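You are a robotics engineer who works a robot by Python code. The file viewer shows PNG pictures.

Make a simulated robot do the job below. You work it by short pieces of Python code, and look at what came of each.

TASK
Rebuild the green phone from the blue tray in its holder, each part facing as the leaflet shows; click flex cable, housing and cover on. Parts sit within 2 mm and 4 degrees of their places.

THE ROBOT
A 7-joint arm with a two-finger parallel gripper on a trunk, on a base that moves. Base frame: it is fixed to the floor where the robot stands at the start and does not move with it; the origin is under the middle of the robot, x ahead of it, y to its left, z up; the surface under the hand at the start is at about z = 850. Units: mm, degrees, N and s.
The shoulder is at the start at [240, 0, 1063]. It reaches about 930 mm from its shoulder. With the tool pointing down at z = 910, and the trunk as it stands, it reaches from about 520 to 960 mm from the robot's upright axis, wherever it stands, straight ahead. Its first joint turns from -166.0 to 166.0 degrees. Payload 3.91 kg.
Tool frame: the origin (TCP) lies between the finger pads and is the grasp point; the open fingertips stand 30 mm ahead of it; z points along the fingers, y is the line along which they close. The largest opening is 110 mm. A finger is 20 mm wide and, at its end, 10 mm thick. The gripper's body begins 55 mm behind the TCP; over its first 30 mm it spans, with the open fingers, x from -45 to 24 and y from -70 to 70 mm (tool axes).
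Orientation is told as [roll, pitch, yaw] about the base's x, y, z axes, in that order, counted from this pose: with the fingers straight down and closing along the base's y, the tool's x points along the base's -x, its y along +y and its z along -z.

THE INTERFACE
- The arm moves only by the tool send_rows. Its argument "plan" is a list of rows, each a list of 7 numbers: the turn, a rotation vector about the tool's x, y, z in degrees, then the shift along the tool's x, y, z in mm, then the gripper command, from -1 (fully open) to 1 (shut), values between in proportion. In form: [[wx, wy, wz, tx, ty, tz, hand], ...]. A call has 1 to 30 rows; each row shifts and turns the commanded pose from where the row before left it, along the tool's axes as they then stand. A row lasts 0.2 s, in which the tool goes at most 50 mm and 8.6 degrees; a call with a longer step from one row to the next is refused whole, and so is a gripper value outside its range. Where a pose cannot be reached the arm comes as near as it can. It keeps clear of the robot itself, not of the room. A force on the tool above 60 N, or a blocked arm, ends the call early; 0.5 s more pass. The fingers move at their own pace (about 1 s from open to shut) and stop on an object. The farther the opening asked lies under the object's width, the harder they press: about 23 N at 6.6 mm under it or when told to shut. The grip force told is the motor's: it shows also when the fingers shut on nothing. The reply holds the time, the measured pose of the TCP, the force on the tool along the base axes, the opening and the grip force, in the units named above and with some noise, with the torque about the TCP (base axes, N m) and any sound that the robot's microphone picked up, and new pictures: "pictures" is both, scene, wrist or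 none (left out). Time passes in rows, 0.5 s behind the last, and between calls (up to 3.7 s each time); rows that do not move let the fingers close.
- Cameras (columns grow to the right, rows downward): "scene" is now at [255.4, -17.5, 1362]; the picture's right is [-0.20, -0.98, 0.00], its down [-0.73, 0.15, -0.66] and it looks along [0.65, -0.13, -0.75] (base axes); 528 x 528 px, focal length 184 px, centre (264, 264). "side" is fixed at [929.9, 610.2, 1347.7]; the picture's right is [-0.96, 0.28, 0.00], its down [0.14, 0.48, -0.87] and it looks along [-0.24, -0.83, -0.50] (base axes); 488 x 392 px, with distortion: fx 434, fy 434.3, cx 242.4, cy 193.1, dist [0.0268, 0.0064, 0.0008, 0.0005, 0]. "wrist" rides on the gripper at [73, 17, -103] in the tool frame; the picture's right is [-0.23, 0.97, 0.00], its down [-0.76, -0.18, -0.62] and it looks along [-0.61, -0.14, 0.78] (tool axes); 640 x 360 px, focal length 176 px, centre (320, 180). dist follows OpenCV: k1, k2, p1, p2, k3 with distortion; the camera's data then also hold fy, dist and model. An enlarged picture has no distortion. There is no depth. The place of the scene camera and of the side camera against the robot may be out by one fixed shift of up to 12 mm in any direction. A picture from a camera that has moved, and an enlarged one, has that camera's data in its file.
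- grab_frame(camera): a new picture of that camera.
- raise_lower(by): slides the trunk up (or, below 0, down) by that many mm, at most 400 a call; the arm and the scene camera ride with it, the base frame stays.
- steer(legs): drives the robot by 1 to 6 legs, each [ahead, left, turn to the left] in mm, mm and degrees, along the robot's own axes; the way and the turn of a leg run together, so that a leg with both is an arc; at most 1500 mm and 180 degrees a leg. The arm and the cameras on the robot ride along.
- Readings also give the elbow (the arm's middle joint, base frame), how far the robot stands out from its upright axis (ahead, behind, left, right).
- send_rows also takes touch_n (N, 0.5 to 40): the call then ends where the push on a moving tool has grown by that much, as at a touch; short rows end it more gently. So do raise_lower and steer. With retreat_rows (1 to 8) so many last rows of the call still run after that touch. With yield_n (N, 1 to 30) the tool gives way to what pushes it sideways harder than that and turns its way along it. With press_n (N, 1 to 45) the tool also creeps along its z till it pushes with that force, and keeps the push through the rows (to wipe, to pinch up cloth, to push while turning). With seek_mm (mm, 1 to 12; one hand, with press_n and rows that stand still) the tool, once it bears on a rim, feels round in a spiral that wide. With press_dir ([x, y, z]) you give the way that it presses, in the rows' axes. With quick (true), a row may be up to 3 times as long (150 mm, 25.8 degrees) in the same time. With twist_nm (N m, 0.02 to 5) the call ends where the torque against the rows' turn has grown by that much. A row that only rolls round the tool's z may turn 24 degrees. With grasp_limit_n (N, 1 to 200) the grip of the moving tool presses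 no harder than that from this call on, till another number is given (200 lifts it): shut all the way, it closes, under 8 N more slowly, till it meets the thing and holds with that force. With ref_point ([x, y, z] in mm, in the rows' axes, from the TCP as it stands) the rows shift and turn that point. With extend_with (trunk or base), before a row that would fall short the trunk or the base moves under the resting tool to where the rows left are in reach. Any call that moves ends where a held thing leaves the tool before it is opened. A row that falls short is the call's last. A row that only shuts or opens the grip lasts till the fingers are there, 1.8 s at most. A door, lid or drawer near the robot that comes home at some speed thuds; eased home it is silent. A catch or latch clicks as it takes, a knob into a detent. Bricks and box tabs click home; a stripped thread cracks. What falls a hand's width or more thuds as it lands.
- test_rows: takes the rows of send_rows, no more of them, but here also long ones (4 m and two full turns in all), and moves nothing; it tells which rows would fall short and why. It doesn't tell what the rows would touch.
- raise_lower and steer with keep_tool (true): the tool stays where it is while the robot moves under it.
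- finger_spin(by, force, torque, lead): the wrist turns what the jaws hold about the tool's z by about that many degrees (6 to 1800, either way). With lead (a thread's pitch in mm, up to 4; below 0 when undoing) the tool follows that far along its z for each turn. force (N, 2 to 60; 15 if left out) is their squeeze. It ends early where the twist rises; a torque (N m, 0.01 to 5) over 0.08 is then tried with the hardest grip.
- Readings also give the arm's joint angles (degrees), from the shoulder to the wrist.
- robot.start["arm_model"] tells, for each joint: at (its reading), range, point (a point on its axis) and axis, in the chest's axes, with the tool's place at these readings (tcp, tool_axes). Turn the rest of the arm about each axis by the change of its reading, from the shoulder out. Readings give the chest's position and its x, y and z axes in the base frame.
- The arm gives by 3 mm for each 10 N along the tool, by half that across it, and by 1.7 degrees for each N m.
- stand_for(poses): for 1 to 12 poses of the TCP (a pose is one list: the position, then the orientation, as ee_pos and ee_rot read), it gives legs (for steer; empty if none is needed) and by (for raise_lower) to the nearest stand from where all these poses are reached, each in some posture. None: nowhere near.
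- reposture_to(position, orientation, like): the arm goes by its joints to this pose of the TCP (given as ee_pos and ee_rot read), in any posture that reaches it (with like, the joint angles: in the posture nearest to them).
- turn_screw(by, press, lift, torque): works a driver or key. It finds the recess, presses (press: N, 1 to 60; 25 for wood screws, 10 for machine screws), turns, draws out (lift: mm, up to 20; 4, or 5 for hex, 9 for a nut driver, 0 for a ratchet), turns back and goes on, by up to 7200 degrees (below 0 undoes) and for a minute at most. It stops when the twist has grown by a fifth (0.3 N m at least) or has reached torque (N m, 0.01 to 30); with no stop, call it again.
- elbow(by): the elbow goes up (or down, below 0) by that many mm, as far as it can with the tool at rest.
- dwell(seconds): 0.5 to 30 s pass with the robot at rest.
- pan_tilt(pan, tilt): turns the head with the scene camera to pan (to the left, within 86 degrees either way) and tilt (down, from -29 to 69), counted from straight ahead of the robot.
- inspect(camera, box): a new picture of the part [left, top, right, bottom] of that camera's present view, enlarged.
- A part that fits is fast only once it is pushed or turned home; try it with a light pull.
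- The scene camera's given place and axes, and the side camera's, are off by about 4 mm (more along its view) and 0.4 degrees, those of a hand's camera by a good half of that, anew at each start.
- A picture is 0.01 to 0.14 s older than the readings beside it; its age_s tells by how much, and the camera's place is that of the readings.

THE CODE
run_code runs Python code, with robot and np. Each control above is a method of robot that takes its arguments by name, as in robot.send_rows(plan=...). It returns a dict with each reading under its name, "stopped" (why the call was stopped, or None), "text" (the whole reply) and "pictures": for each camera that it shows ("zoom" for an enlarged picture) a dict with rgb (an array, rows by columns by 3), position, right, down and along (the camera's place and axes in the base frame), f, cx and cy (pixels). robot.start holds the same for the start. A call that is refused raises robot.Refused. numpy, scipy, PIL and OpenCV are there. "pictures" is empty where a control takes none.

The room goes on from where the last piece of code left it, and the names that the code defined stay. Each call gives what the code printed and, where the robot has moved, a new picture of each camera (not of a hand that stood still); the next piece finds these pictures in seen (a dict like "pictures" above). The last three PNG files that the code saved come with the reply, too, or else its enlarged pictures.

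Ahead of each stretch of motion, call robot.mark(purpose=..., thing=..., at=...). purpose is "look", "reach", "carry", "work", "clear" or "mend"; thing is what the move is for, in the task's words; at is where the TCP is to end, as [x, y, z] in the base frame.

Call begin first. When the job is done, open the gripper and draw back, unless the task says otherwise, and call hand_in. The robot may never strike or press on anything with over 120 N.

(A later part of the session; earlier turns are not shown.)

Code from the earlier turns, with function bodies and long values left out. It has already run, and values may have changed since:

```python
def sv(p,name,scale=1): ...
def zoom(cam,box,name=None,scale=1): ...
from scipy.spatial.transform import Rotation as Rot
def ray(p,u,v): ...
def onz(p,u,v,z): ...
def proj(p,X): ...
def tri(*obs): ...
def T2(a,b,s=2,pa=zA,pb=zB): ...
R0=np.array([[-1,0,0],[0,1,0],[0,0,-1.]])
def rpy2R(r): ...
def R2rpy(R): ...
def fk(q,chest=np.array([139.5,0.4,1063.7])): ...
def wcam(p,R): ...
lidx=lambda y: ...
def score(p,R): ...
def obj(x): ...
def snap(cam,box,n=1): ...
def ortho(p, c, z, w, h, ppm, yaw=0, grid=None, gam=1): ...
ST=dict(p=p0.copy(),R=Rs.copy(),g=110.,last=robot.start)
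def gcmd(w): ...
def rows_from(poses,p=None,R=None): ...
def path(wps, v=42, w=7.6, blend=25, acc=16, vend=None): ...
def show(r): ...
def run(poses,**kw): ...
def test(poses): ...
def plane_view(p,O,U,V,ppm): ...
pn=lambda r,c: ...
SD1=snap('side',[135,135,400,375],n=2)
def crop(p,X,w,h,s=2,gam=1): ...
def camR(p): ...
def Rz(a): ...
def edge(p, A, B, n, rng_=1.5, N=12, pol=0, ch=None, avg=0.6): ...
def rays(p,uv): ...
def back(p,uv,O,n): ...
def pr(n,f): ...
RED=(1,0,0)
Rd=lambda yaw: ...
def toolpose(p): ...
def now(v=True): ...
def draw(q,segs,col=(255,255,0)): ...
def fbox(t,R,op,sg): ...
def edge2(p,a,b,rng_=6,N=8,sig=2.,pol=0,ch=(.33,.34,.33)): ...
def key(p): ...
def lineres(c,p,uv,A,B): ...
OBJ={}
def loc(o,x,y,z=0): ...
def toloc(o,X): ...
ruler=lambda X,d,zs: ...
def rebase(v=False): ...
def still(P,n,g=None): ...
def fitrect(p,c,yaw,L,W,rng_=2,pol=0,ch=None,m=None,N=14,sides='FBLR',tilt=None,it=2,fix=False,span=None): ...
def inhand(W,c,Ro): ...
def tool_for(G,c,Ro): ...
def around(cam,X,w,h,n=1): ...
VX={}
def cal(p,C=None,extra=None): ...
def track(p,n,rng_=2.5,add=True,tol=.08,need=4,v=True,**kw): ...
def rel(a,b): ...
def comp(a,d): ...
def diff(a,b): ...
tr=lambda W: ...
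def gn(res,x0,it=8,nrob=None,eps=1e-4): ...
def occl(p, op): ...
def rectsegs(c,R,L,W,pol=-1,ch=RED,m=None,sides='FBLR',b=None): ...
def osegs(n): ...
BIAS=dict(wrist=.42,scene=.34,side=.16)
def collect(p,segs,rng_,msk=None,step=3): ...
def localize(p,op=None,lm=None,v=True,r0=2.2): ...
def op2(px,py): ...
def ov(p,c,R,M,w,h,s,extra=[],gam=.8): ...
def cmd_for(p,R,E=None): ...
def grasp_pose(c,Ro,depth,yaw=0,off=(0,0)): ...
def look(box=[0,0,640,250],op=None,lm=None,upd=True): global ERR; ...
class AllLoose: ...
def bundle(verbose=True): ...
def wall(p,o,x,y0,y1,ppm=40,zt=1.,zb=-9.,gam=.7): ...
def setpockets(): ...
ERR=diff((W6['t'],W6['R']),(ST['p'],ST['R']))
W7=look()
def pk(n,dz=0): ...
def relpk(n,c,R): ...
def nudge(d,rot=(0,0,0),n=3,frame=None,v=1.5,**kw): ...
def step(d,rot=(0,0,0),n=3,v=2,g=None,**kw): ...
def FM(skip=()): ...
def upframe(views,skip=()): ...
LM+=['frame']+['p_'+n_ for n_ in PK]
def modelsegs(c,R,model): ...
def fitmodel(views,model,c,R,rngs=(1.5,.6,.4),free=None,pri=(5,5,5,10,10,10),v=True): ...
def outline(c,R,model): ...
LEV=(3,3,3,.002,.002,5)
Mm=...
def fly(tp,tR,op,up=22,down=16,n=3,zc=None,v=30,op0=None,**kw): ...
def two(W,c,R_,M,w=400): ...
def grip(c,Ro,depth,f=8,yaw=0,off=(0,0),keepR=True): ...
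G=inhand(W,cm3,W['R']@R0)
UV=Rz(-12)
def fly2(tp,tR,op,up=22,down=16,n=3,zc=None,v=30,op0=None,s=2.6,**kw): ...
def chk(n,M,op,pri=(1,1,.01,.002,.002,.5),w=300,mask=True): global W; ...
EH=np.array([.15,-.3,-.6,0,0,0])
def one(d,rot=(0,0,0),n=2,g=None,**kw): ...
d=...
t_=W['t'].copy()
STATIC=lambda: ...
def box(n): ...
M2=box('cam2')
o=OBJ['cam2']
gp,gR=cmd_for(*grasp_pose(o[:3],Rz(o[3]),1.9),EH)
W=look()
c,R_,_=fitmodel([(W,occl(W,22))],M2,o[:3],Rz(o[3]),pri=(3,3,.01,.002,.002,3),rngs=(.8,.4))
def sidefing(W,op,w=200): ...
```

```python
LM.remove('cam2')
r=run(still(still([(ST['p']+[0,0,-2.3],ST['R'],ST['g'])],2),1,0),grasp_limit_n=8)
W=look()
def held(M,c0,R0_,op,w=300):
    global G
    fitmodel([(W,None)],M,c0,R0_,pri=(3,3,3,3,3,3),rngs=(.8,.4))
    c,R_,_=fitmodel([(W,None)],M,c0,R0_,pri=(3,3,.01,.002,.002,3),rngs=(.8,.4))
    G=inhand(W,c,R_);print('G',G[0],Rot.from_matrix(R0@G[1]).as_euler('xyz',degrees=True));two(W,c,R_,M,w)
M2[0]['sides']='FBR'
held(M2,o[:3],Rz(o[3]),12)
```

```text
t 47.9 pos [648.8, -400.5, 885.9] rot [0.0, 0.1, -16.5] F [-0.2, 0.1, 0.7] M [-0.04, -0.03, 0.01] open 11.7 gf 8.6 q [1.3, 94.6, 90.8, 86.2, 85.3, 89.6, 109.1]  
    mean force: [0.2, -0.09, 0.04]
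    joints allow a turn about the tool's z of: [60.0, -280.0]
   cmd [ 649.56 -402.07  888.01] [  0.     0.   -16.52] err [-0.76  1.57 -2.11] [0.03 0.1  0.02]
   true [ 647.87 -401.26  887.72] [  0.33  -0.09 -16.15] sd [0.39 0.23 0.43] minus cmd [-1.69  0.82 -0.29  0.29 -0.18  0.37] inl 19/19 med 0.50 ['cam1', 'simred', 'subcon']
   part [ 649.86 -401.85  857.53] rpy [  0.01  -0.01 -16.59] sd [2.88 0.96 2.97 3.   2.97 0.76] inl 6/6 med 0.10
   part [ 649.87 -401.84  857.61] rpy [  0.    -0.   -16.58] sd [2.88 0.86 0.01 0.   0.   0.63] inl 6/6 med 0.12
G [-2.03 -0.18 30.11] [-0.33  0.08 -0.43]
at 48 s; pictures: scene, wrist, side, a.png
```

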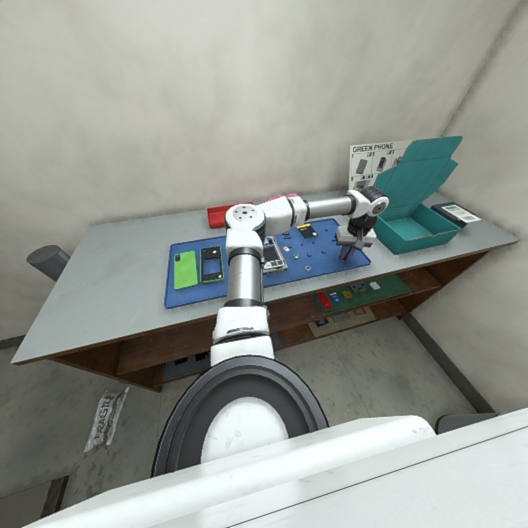

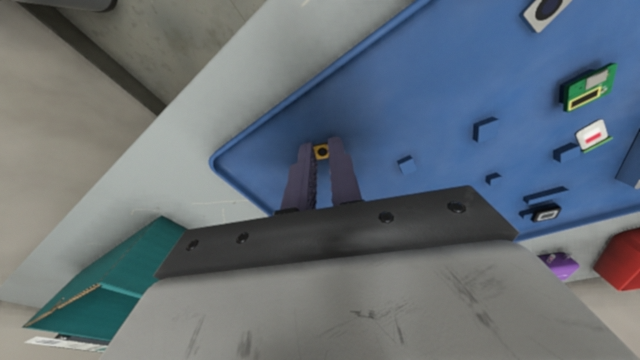

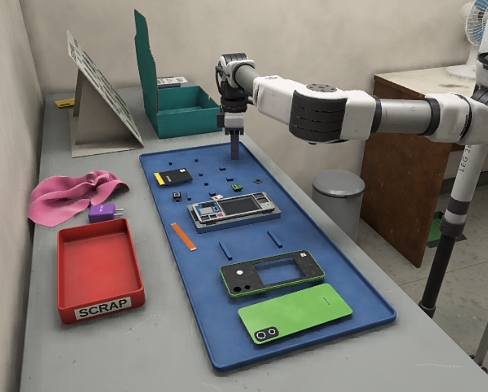

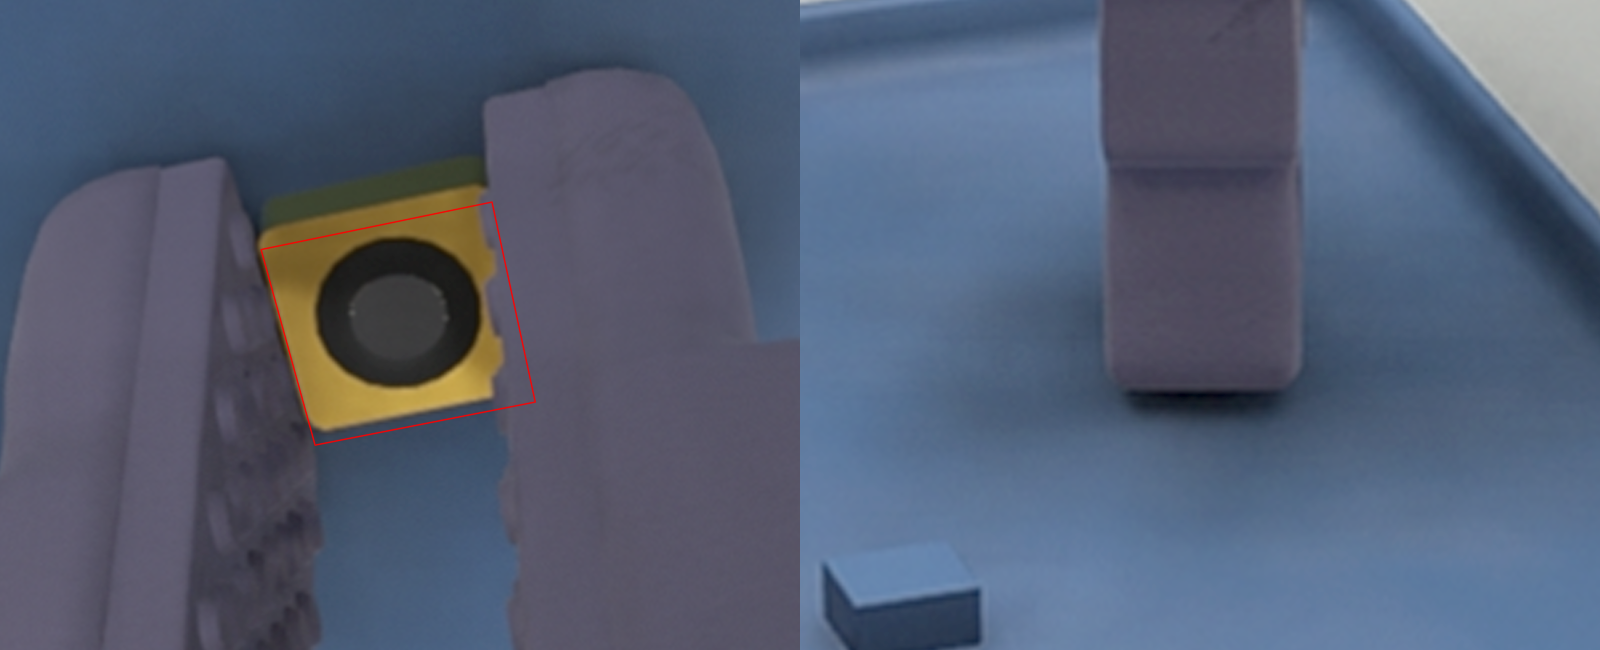

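```python
def localize(p,op=None,lm=None,v=True,r0=2.2,pred=None):
    op=ST['last']['opening'] if op is None else op;segs=[s for n in (lm or LM) for s in osegs(n)]
    raw=toolpose(p.get('raw',p));starts=[VX[key(p)]] if key(p) in VX and pred is None else [np.zeros(6)]
    if pred is not None:
        x1=diff(pred,raw);starts+=[x1,np.r_[x1[:3],0,0,0],x1+[0,0,.7,0,0,0],x1-[0,0,.7,0,0,0]]
    msk=occl(cal(p),op);outs=[]
    for x in starts:
        try:
            for rg in (r0,r0*.7,.8,.5):
                q=cal(p,extra=x);ob=collect(q,segs,rg,msk)
                def res(x):
                    c=cal(p,extra=x);return np.r_[np.concatenate([(lineres(c,p,uv,s['A'],s['B'])-BIAS['wrist']*s['b'])/.6 for s,uv in ob]),x/[.7,.7,.7,.12,.12,.12]]
                x,sd_=gn(res,x,6,len(res(x))-6)
        except ValueError: continue
        rr=res(x)[:-6];outs.append(((abs(rr)<1.2).sum(),x,sd_,rr,ob))
    _,x,sd_,rr,ob=max(outs,key=lambda o:o[0]);VX[key(p)]=x;q=cal(p)
    if v: print('   true',q['t'],R2rpy(q['R']),'sd',sd_[:3],'minus cmd',diff((q['t'],q['R']),(ST['p'],ST['R'])),'inl %d/%d'%((abs(rr)<1.5).sum(),len(rr)),'med %.2f'%np.median(abs(rr)),len({s['name'] for s,_ in ob}),'marks')
    return q
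def look(box=[0,0,640,250],op=None,lm=None):
    global ERR
    pred=(ST['p']+ERR[:3],Rot.from_rotvec(ERR[3:],degrees=True).as_matrix()@ST['R'])
    Wn=localize(snap('wrist',box),op,lm,pred=pred);ERR=diff((Wn['t'],Wn['R']),(ST['p'],ST['R']))
    dd=diff((Wn['t'],Wn['R']),(W['t'],W['R']))
    if np.linalg.norm(dd[:3])<30: print('   moved uv',dd[:3]@UV,dd[3:]@UV)
    return Wn
ERR=np.array([.02,-.28,-2.0,.14,0,.04]);W=look()
held(M2,o[:3],Rz(o[3]),12)
```

```text
true [ 649.58 -402.33  886.24] [  0.1    0.02 -16.48] sd [0.13 0.2  0.33] minus cmd [ 0.02 -0.26 -1.78  0.1  -0.01  0.04] inl 60/60 med 0.24 3 marks
   moved uv [ 1.89 -0.69 -1.48] [-0.23  0.13 -0.33]
   part [ 649.73 -402.23  857.81] rpy [ -0.18  -0.36 -16.79] sd [1.01 0.65 2.11 1.33 1.81 0.62] inl 17/17 med 0.04
   part [ 649.82 -402.29  857.61] rpy [ -0.    -0.   -16.72] sd [0.03 0.03 0.01 0.   0.   0.43] inl 17/17 med 0.30
G [-0.23  0.06 28.62] [-0.1  -0.02 -0.24]
at 48 s; pictures: a.png
```

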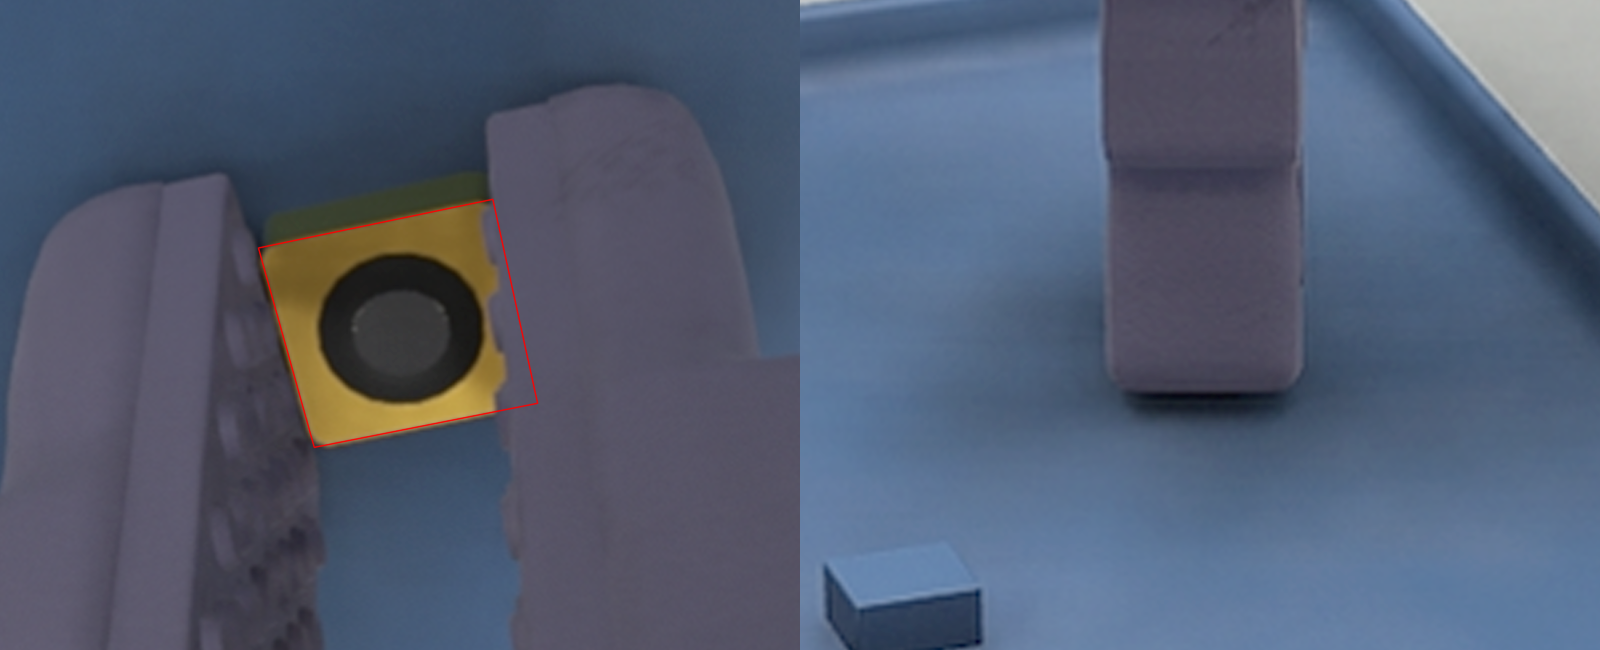

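```python
G=(np.array([-.16,.05,28.5]),R0.copy())
EH=np.array([.4,.3,-.7,0,0,0]);ERR=EH.copy()
tp,tR=cmd_for(*tool_for(G,*pk('cam2',3.4+1.6)),EH)
robot.mark(purpose='carry',thing='gold camera',at=(tp-[0,0,3]).tolist())
r=fly(tp,tR,None)
d,e=chk('cam2',M2,11.7,mask=False,pri=(1,1,.01,.002,.002,.2))
touv=lambda d:(Rz(OBJ['frame'][3])@d)@UV
print('uv',touv(d))
```

```text
t 52.0 pos [777.1, -102.5, 908.7] rot [0.5, -0.1, 3.2] F [-0.1, 0.0, 1.1] M [-0.01, -0.01, -0.01] open 11.6 gf 8.2 q [-35.4, 95.6, 88.0, 92.4, 84.6, 92.1, 119.7]  
    mean force: [0.15, -0.18, 0.08]
    joints allow a turn about the tool's z of: [50.0, -300.0]
   cmd [ 776.69 -104.4   909.36] [0.   0.   3.35] err [ 0.41  1.9  -0.66] [ 0.5  -0.07 -0.15]
   true [ 777.41 -103.73  908.78] [ 0.38 -0.14  3.12] sd [0.03 0.01 0.03] minus cmd [ 0.72  0.67 -0.58  0.39 -0.12 -0.23] inl 284/285 med 0.14 11 marks
   part [ 777.65 -103.56  880.28] rpy [ 0.38 -0.14  3.12] sd [0.03 0.05 0.01 0.   0.   0.19] inl 10/12 med 0.59
   in hand [-0.18 -0.04 28.5 ]
   vs pocket [0.43 0.45 5.12] [ 0.38 -0.14 -0.23]
uv [0.29 0.55 5.12]
at 52 s; pictures: scene, wrist, side, a.png
```

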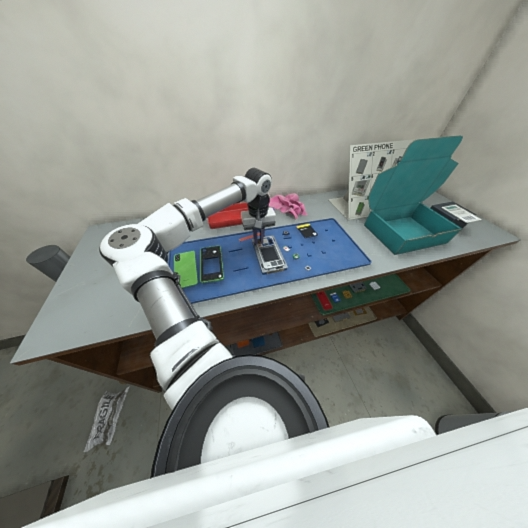

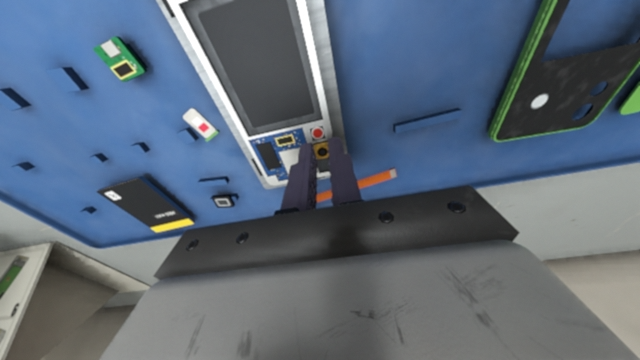

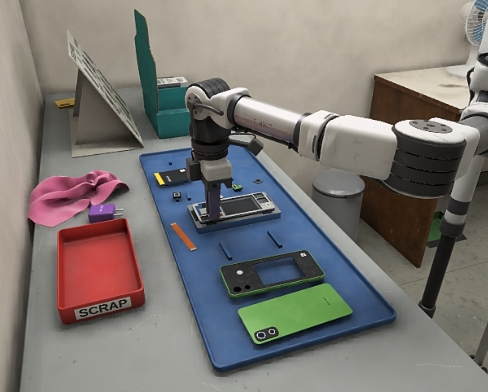

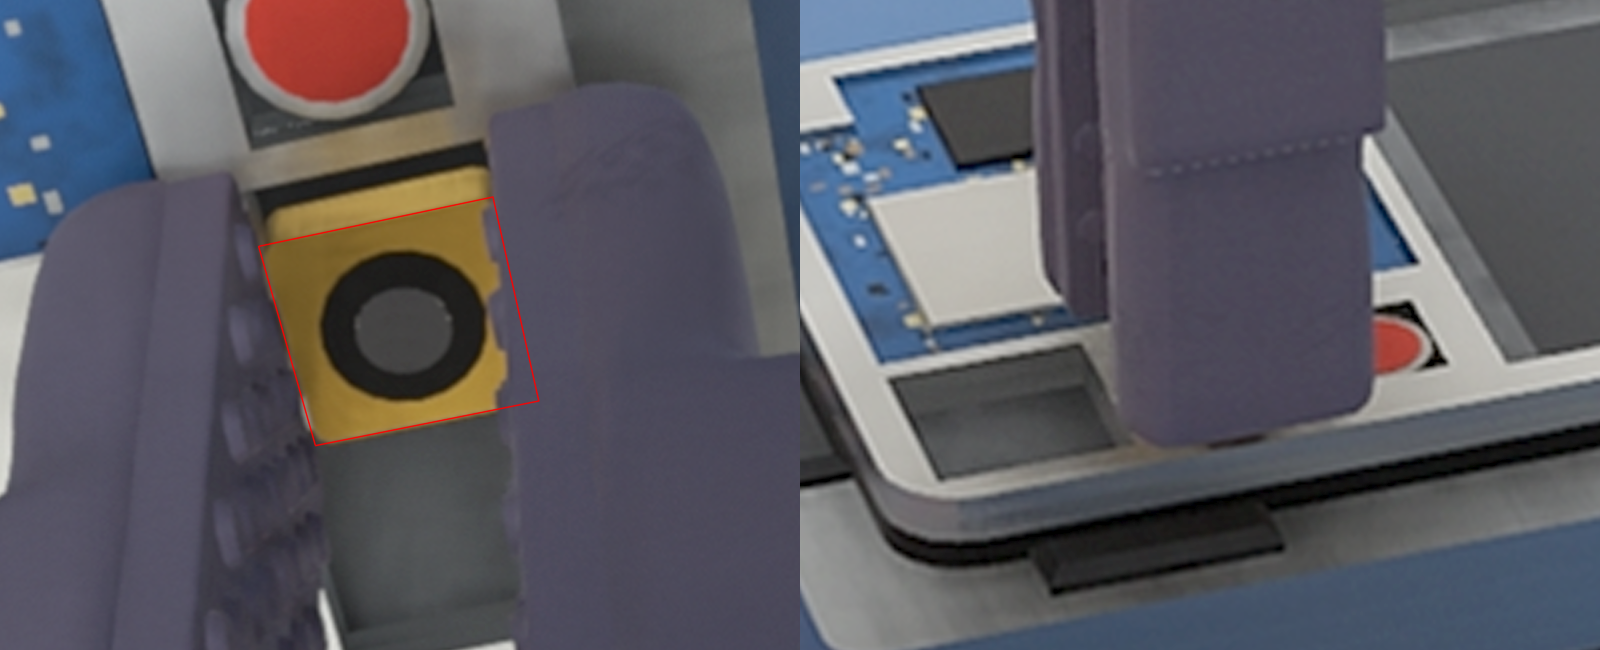

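```python
M2+= [dict(x=0,y=0,z=.4,L=8.85,circ=True,pol=1,ch=RED)]
_,_,M2=fitmodel([(cal(W7),None)],[dict(M2[0],sides='FBLR'),M2[1]],o[:3],Rz(o[3]),pri=(3,3,.01,.002,.002,3),rngs=(.5,.4),free=[(1,'z'),(1,'L')])
one([0,0,0],UV@[-.5,0,0])
d,e=chk('cam2',M2,11.7,mask=False,pri=(1,1,.01,.002,.002,.2));print('uv',touv(d))
```

```text
part [ 649.71 -402.37  857.61] rpy [ -0.   -0.  -16.5] sd [0.02 0.03 0.01 0.   0.   0.45] inl 108/120 med 0.69
      {'x': 0.0, 'y': 0.0, 'z': 0.0, 'L': 12.27, 'W': 12.26}
      {'x': 0.0, 'y': 0.0, 'z': 0.35, 'L': 9.2}
t 52.7 pos [777.2, -102.3, 908.9] rot [-0.4, 0.1, 3.1] F [-0.5, 0.3, -0.4] M [0.0, 0.01, 0.03] open 11.6 gf 8.7 q [-35.8, 95.3, 87.7, 92.4, 84.3, 91.8, 120.0]  
    mean force: [-0.19, -0.31, 0.0]
    joints allow a turn about the tool's z of: [50.0, -300.0]
   cmd [ 776.69 -104.4   909.36] [-0.48  0.13  3.35] err [ 0.51  2.1  -0.46] [ 0.08 -0.03 -0.25]
   true [ 777.57 -103.63  908.98] [-0.4   0.04  3.12] sd [0.03 0.01 0.03] minus cmd [ 0.88  0.76 -0.37  0.08 -0.09 -0.23] inl 286/286 med 0.14 11 marks
   moved uv [0.14 0.13 0.2 ] [-0.8  -0.04 -0.01]
   part [ 777.7  -103.91  880.48] rpy [-0.4   0.04  3.09] sd [0.02 0.02 0.01 0.   0.   0.19] inl 64/95 med 0.75
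   in hand [-0.13 -0.08 28.5 ]
   vs pocket [0.46 0.1  5.32] [-0.4   0.04 -0.27]
uv [0.42 0.22 5.32]
at 53 s; pictures: scene, wrist, side, a.png
```

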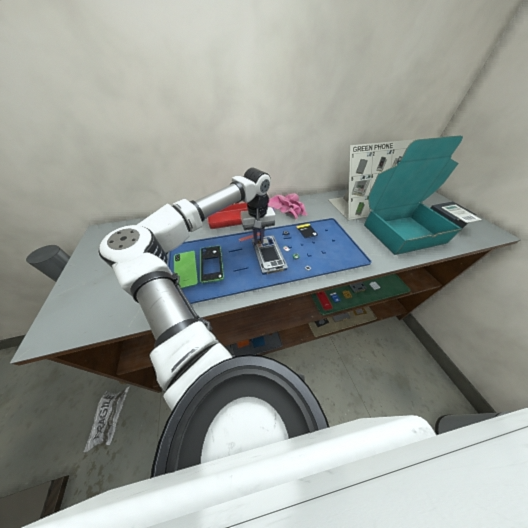

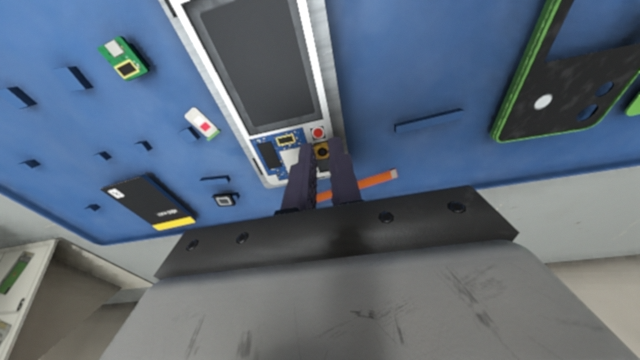

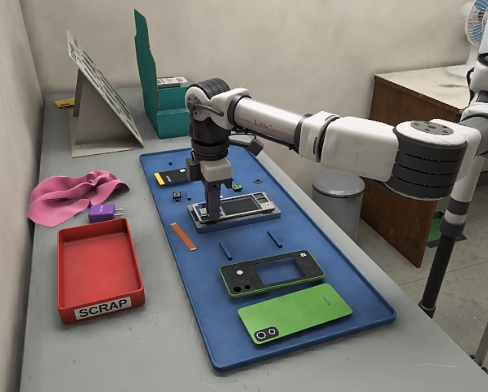

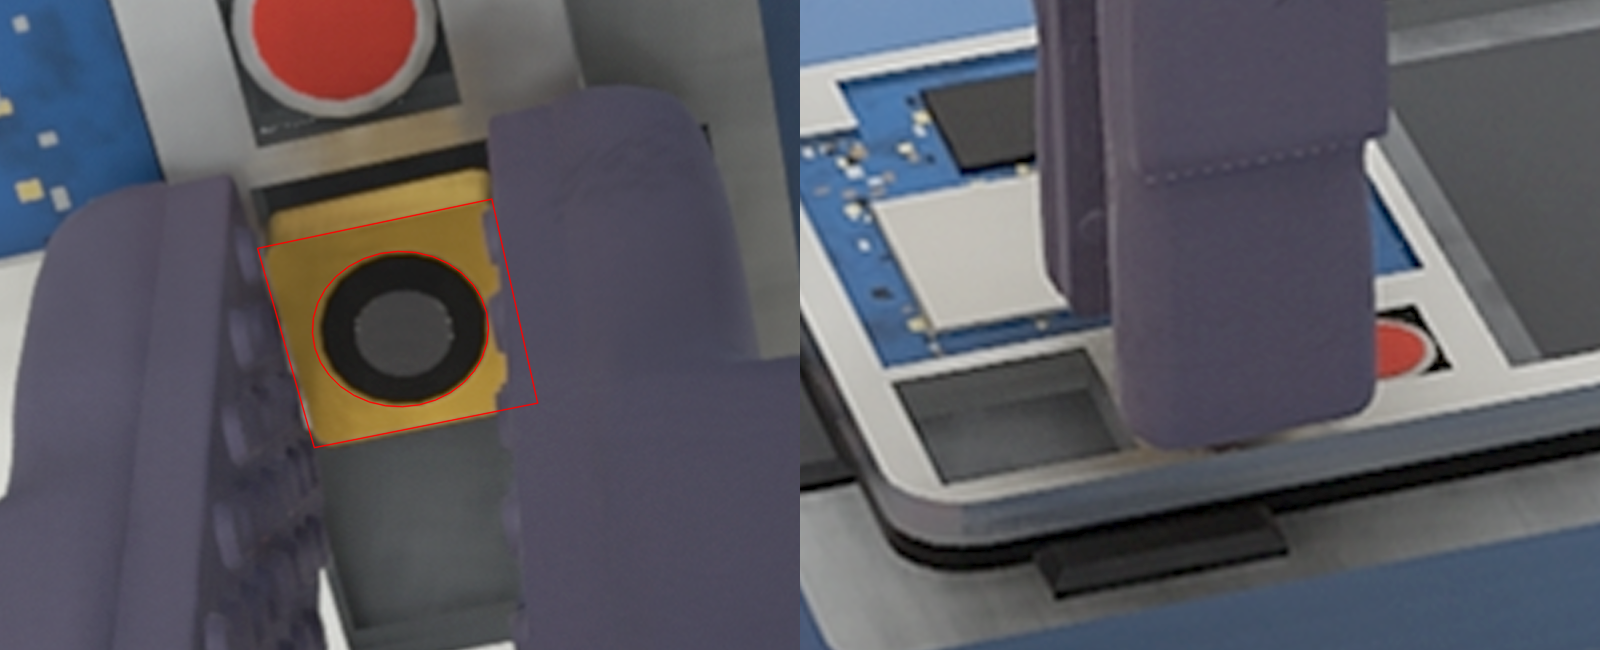

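```python
M2=M2[:1]
def chk(n,M,th,w=300):
    global W
    W=look();c,R_=W['t']+W['R']@G[0],W['R']@G[1]
    try:
        c2,R2,_=fitmodel([(W,None)],M,c,R_,pri=(1,1,.01,.002,.002,.5),rngs=(.6,.4),v=False);print('   slip in hand',inhand(W,c2,R2)[0]-G[0])
    except ValueError: print('   part not found')
    d,e=relpk(n,c-R_[:,2]*th,R_);print('   underside uv',touv(d))
    two(W,c,R_,M,w);return d,e
one([0,0,-1],UV@[-.5,.55,0])
d,e=chk('cam2',M2,3.4)
if max(abs(d[:2]))<.27:
    one([0,0,-np.floor(d[2]+1.9-.15)])
    d,e=chk('cam2',M2,3.4)
```

```text
t 53.4 pos [776.6, -102.2, 907.5] rot [-0.8, 0.7, 3.2] F [-0.6, -0.8, 0.5] M [0.0, 0.0, -0.01] open 11.6 gf 8.5 q [-35.7, 95.1, 87.6, 91.9, 83.9, 91.9, 120.4]  
    mean force: [0.01, 0.38, 0.02]
    joints allow a turn about the tool's z of: [50.0, -300.0]
   cmd [ 776.69 -104.4   908.36] [-0.82  0.8   3.35] err [-0.09  2.2  -0.86] [ 0.02 -0.09 -0.15]
   true [ 778.01 -103.29  907.81] [-0.77  0.67  3.11] sd [0.03 0.01 0.03] minus cmd [ 1.32  1.1  -0.54  0.05 -0.12 -0.24] inl 282/282 med 0.15 11 marks
   moved uv [ 0.36  0.42 -1.17] [-0.52  0.52 -0.01]
   slip in hand [-0.02 -0.04  0.  ]
   vs pocket [0.59 0.32 0.76] [-0.77  0.67 -0.25]
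   underside uv [0.48 0.46 0.76]
at 53 s; pictures: scene, wrist, side, a.png
```

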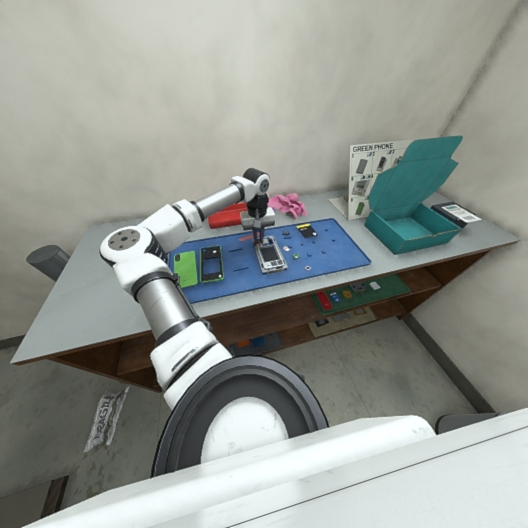

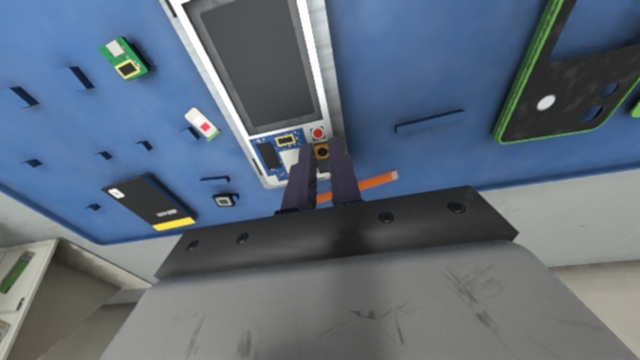

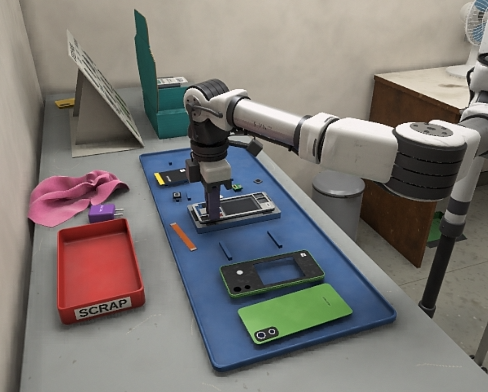

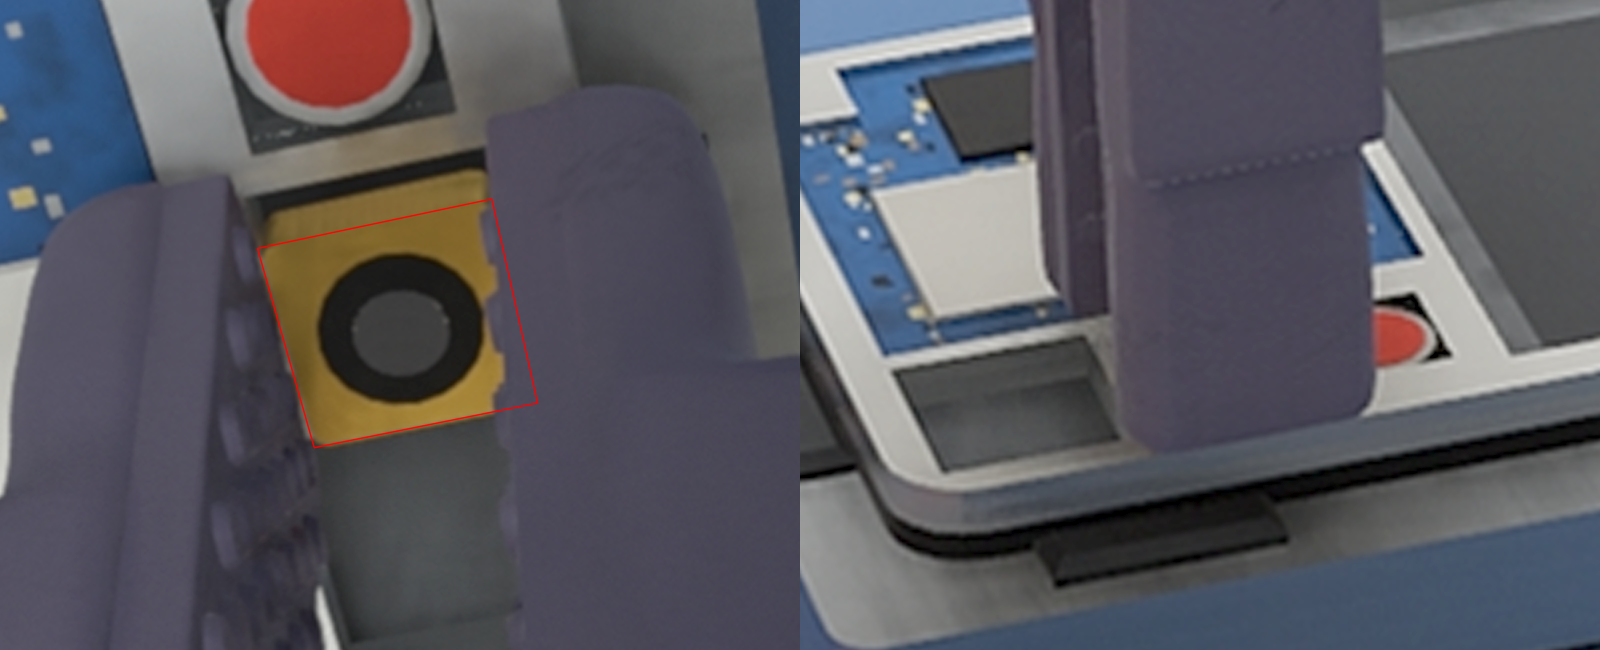

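```python
one(UV@[-.45,-.61,0],UV@[1.05,-1.0,0.2])
d,e=chk('cam2',M2,3.4)
if max(abs(d[:2]))<.3:
    one([0,0,-np.floor(d[2]+1.9-.15)])
    d,e=chk('cam2',M2,3.4)
```

```text
t 54.1 pos [776.3, -104.2, 907.3] rot [-0.1, -0.6, 3.5] F [-0.4, -0.5, 0.1] M [-0.01, 0.01, 0.03] open 11.6 gf 8.2 q [-35.7, 95.5, 87.9, 93.0, 84.9, 91.5, 118.9]  
    mean force: [0.12, -0.14, -0.02]
    joints allow a turn about the tool's z of: [50.0, -300.0]
   cmd [ 776.12 -104.9   908.36] [-0.07 -0.45  3.55] err [ 0.18  0.7  -1.06] [-0.02 -0.15 -0.05]
   true [ 776.86 -105.    907.89] [-0.06 -0.59  3.57] sd [0.03 0.01 0.03] minus cmd [ 0.74 -0.11 -0.47  0.02 -0.14  0.02] inl 281/284 med 0.14 11 marks
   moved uv [-0.77 -1.91  0.07] [ 1.02 -1.02  0.46]
   slip in hand [-0.02 -0.04  0.  ]
   vs pocket [ 0.05 -0.93  0.84] [-0.06 -0.59  0.22]
   underside uv [ 0.29 -0.88  0.84]
at 54 s; pictures: scene, wrist, side, a.png
```

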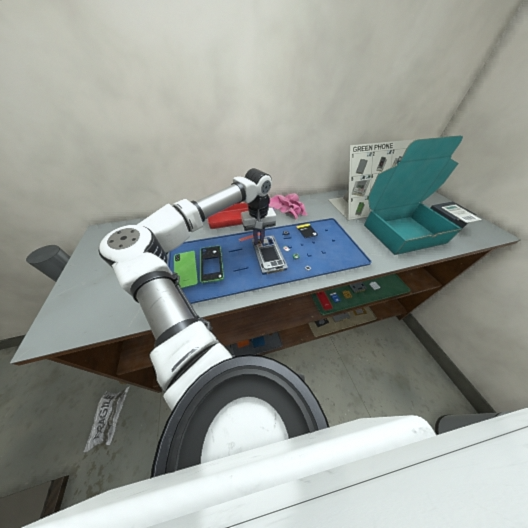

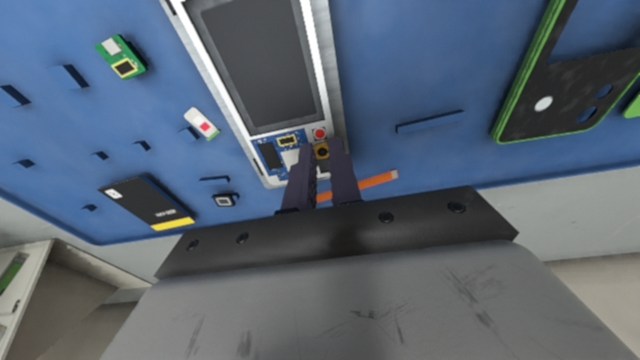

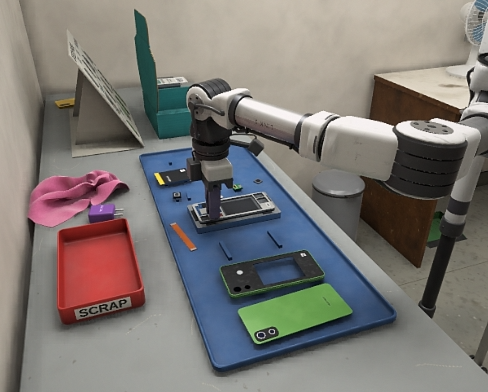

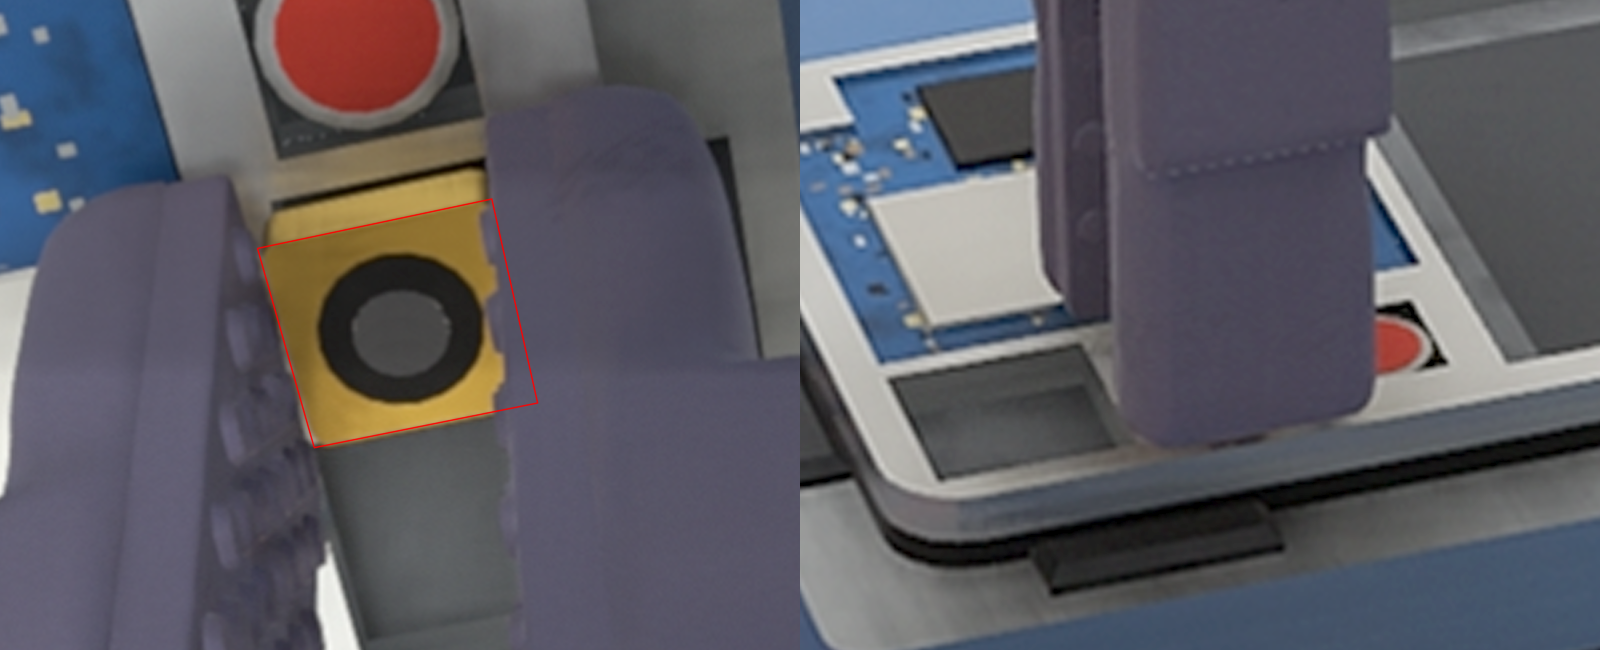

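```python
p1=ST['p']+UV@[0,.8,0]
run(still([(p1,ST['R'],0),(p1,ST['R'],0),(p1+[0,0,-1],ST['R'],0)],2))
d,e=chk('cam2',M2,3.4)
if max(abs(d[:2]))<.36:
    one([0,0,-np.floor(d[2]+1.9-.15)])
    d,e=chk('cam2',M2,3.4)
```

```text
t 55.2 pos [776.5, -102.3, 905.5] rot [-0.1, -0.6, 3.5] F [0.1, -0.5, -0.5] M [0.01, 0.02, -0.02] open 11.6 gf 8.2 q [-35.8, 95.4, 88.0, 93.0, 84.9, 91.4, 119.0]  
    mean force: [-0.33, 0.0, -0.42]
    joints allow a turn about the tool's z of: [50.0, -300.0]
   cmd [ 776.29 -104.12  907.36] [-0.07 -0.45  3.55] err [ 0.21  1.82 -1.86] [-0.02 -0.15 -0.05]
   true [ 777.26 -103.79  906.85] [-0.06 -0.57  3.61] sd [0.03 0.01 0.03] minus cmd [ 0.97  0.32 -0.51  0.02 -0.12  0.06] inl 284/284 med 0.14 11 marks
   moved uv [ 0.14  1.27 -1.04] [-0.01  0.02  0.04]
   slip in hand [-0.02 -0.05  0.  ]
   vs pocket [ 0.5   0.26 -0.2 ] [-0.06 -0.57  0.26]
   underside uv [ 0.42  0.38 -0.2 ]
at 55 s; pictures: scene, wrist, side, a.png
```

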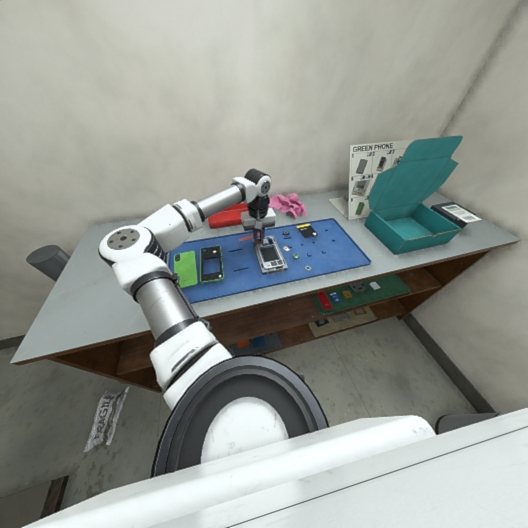

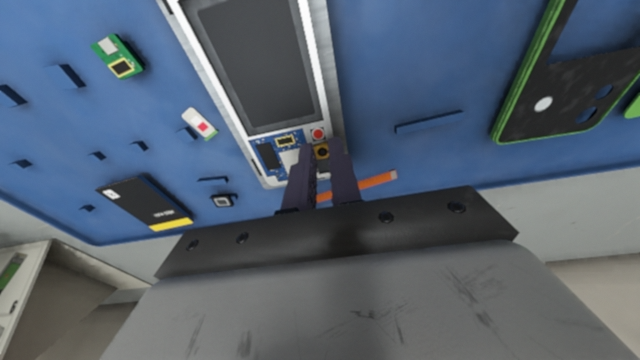

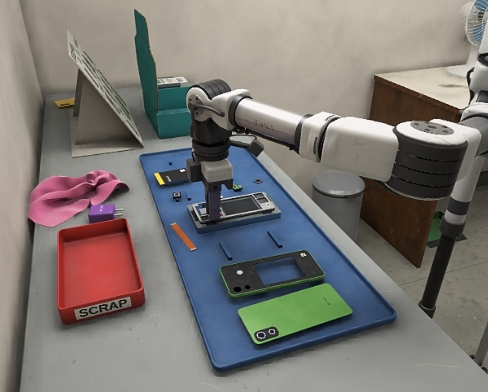

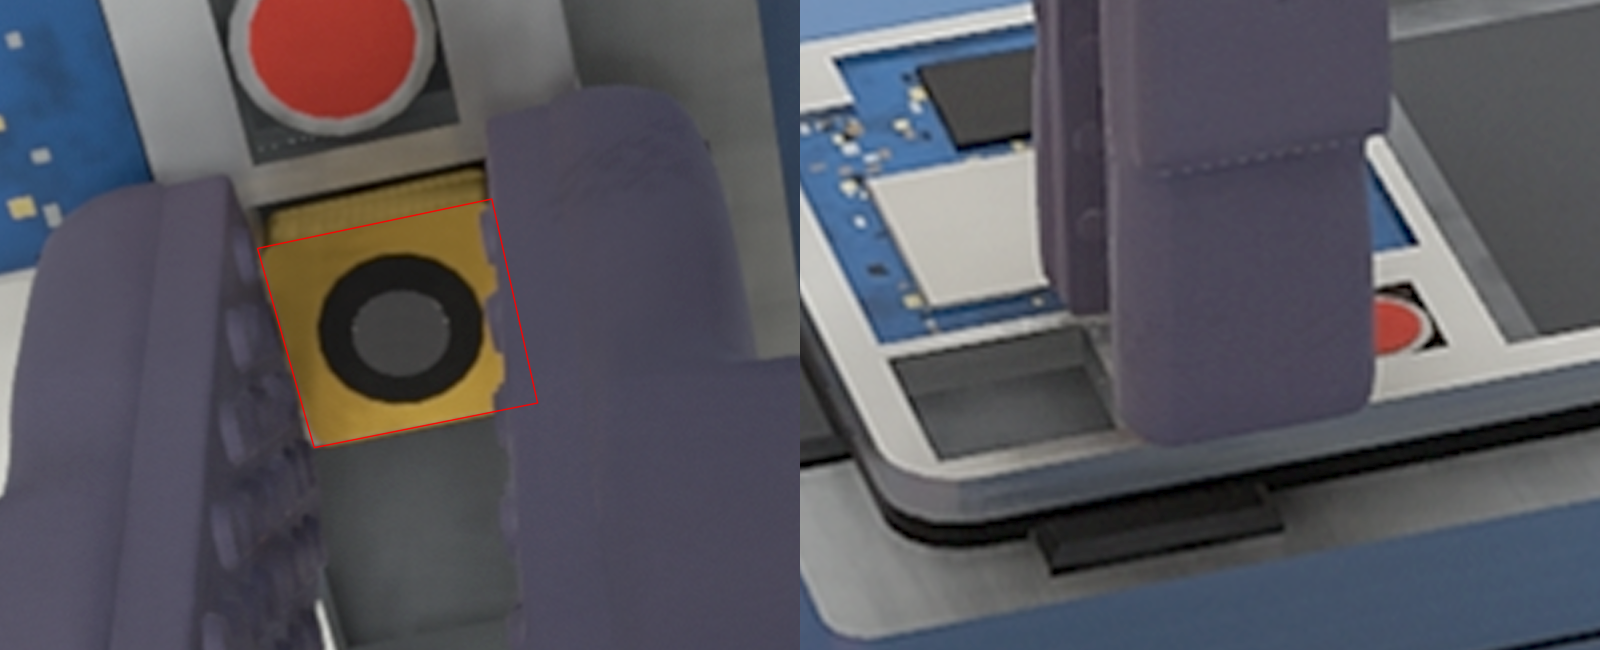

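```python
one([0,0,-1.05],n=3)
d,e=chk('cam2',M2,3.4)
```

```text
t 56.1 pos [776.7, -102.6, 905.2] rot [-0.1, -0.6, 3.5] F [-0.5, 0.6, 0.2] M [0.03, 0.01, -0.02] open 11.6 gf 7.9 q [-35.9, 95.3, 88.0, 93.2, 85.0, 91.3, 118.9]  
    mean force: [-0.43, -0.15, 0.09]
    joints allow a turn about the tool's z of: [50.0, -300.0]
   cmd [ 776.29 -104.12  906.31] [-0.07 -0.45  3.55] err [ 0.41  1.52 -1.11] [-0.02 -0.15 -0.05]
   true [ 776.2  -103.7   905.86] [-0.07 -0.57  3.61] sd [0.03 0.01 0.03] minus cmd [-0.08  0.41 -0.44  0.01 -0.12  0.06] inl 282/282 med 0.18 10 marks
   moved uv [-1.05 -0.13 -0.99] [-0.01 -0.01 -0.  ]
   slip in hand [ 0.   -0.04  0.  ]
   vs pocket [-0.54  0.4  -1.19] [-0.07 -0.57  0.26]
   underside uv [-0.63  0.25 -1.19]
at 56 s; pictures: scene, wrist, side, a.png
```

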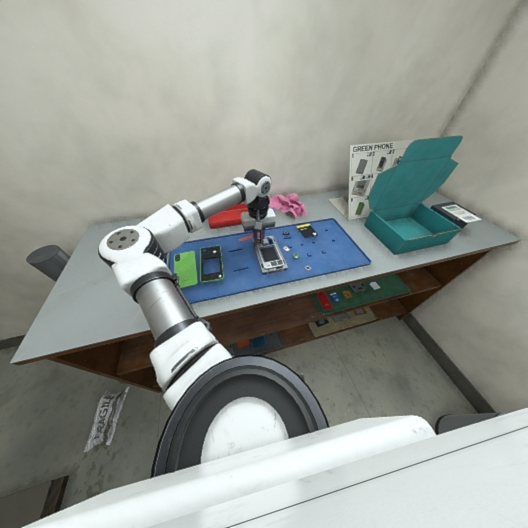

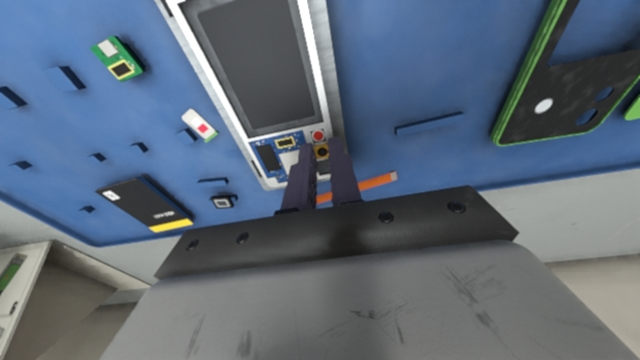

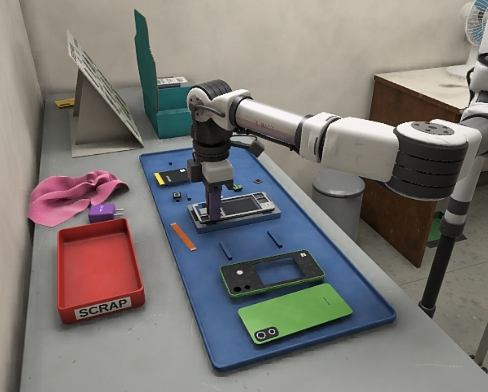

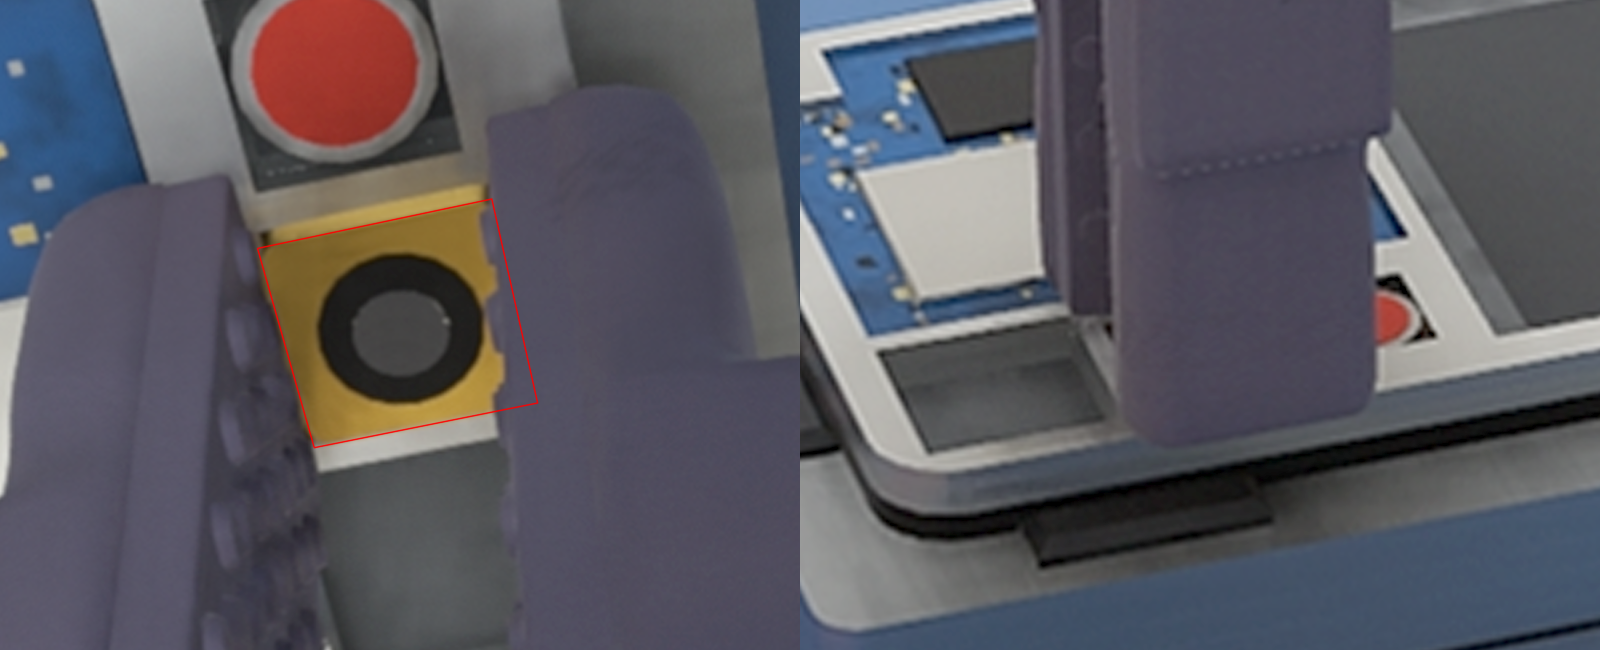

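```python
PLACED=['board','motor']
def release(n,thing,M,op,ztop,w=300):
    global W
    robot.mark(purpose='clear',thing=thing,at=(ST['p']+[0,0,20]).tolist())
    run(still([],1,op));PLACED.append(n)
    if 'p_'+n in LM: LM.remove('p_'+n)
    W=look(lm=STATIC());upframe([(W,occl(W,op)),(around('side',OBJ['frame'][:3],125,60),None)],skip=PLACED)
    c,R_=pk(n,ztop)
    try:
        fitmodel([(W,None)],M,c,R_,pri=(1,1,2,5,5,2),rngs=(.9,.5))
        c,R_,_=fitmodel([(W,None)],M,c,R_,pri=(1,1,.01,.002,.002,2),rngs=(.6,.4));relpk(n,c,R_)
    except ValueError: print('not found')
    two(W,c,R_,M,w)
release('cam2','gold camera',[dict(M2[0],sides='FBLR',ch=(1,0,-1))],26,-.6)
```

```text
t 56.9 pos [776.8, -102.6, 905.2] rot [-0.1, -0.5, 3.5] F [0.2, 0.1, -0.1] M [-0.03, 0.01, 0.0] open 25.5 gf 0.1 q [-35.9, 95.3, 88.0, 93.2, 85.0, 91.3, 118.9]  
    mean force: [-0.02, -0.22, -0.11]
    joints allow a turn about the tool's z of: [50.0, -300.0]
   cmd [ 776.29 -104.12  906.31] [-0.07 -0.45  3.55] err [ 0.51  1.52 -1.11] [-0.02 -0.05 -0.05]
   true [ 776.21 -103.66  905.85] [-0.08 -0.57  3.61] sd [0.05 0.02 0.03] minus cmd [-0.08  0.45 -0.46  0.   -0.12  0.06] inl 214/214 med 0.21 7 marks
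   moved uv [-0.01  0.04 -0.02] [-0.01 -0.    0.  ]
   frame moved [-0.02  0.02  0.  ] 0.02 in holder [0.31 0.1  6.93] 0.14
   part [ 777.22 -103.79  874.34] rpy [-0.52  2.81  2.95] sd [0.27 0.04 0.48 1.05 0.51 0.42] inl 24/24 med 0.13
   part [ 777.19 -103.77  874.56] rpy [0.   0.   3.24] sd [0.05 0.02 0.01 0.   0.   0.41] inl 18/24 med 0.51
   vs pocket [-0.01  0.23 -0.6 ] [ 0.    0.   -0.13]
at 57 s; pictures: scene, wrist, side, a.png
```

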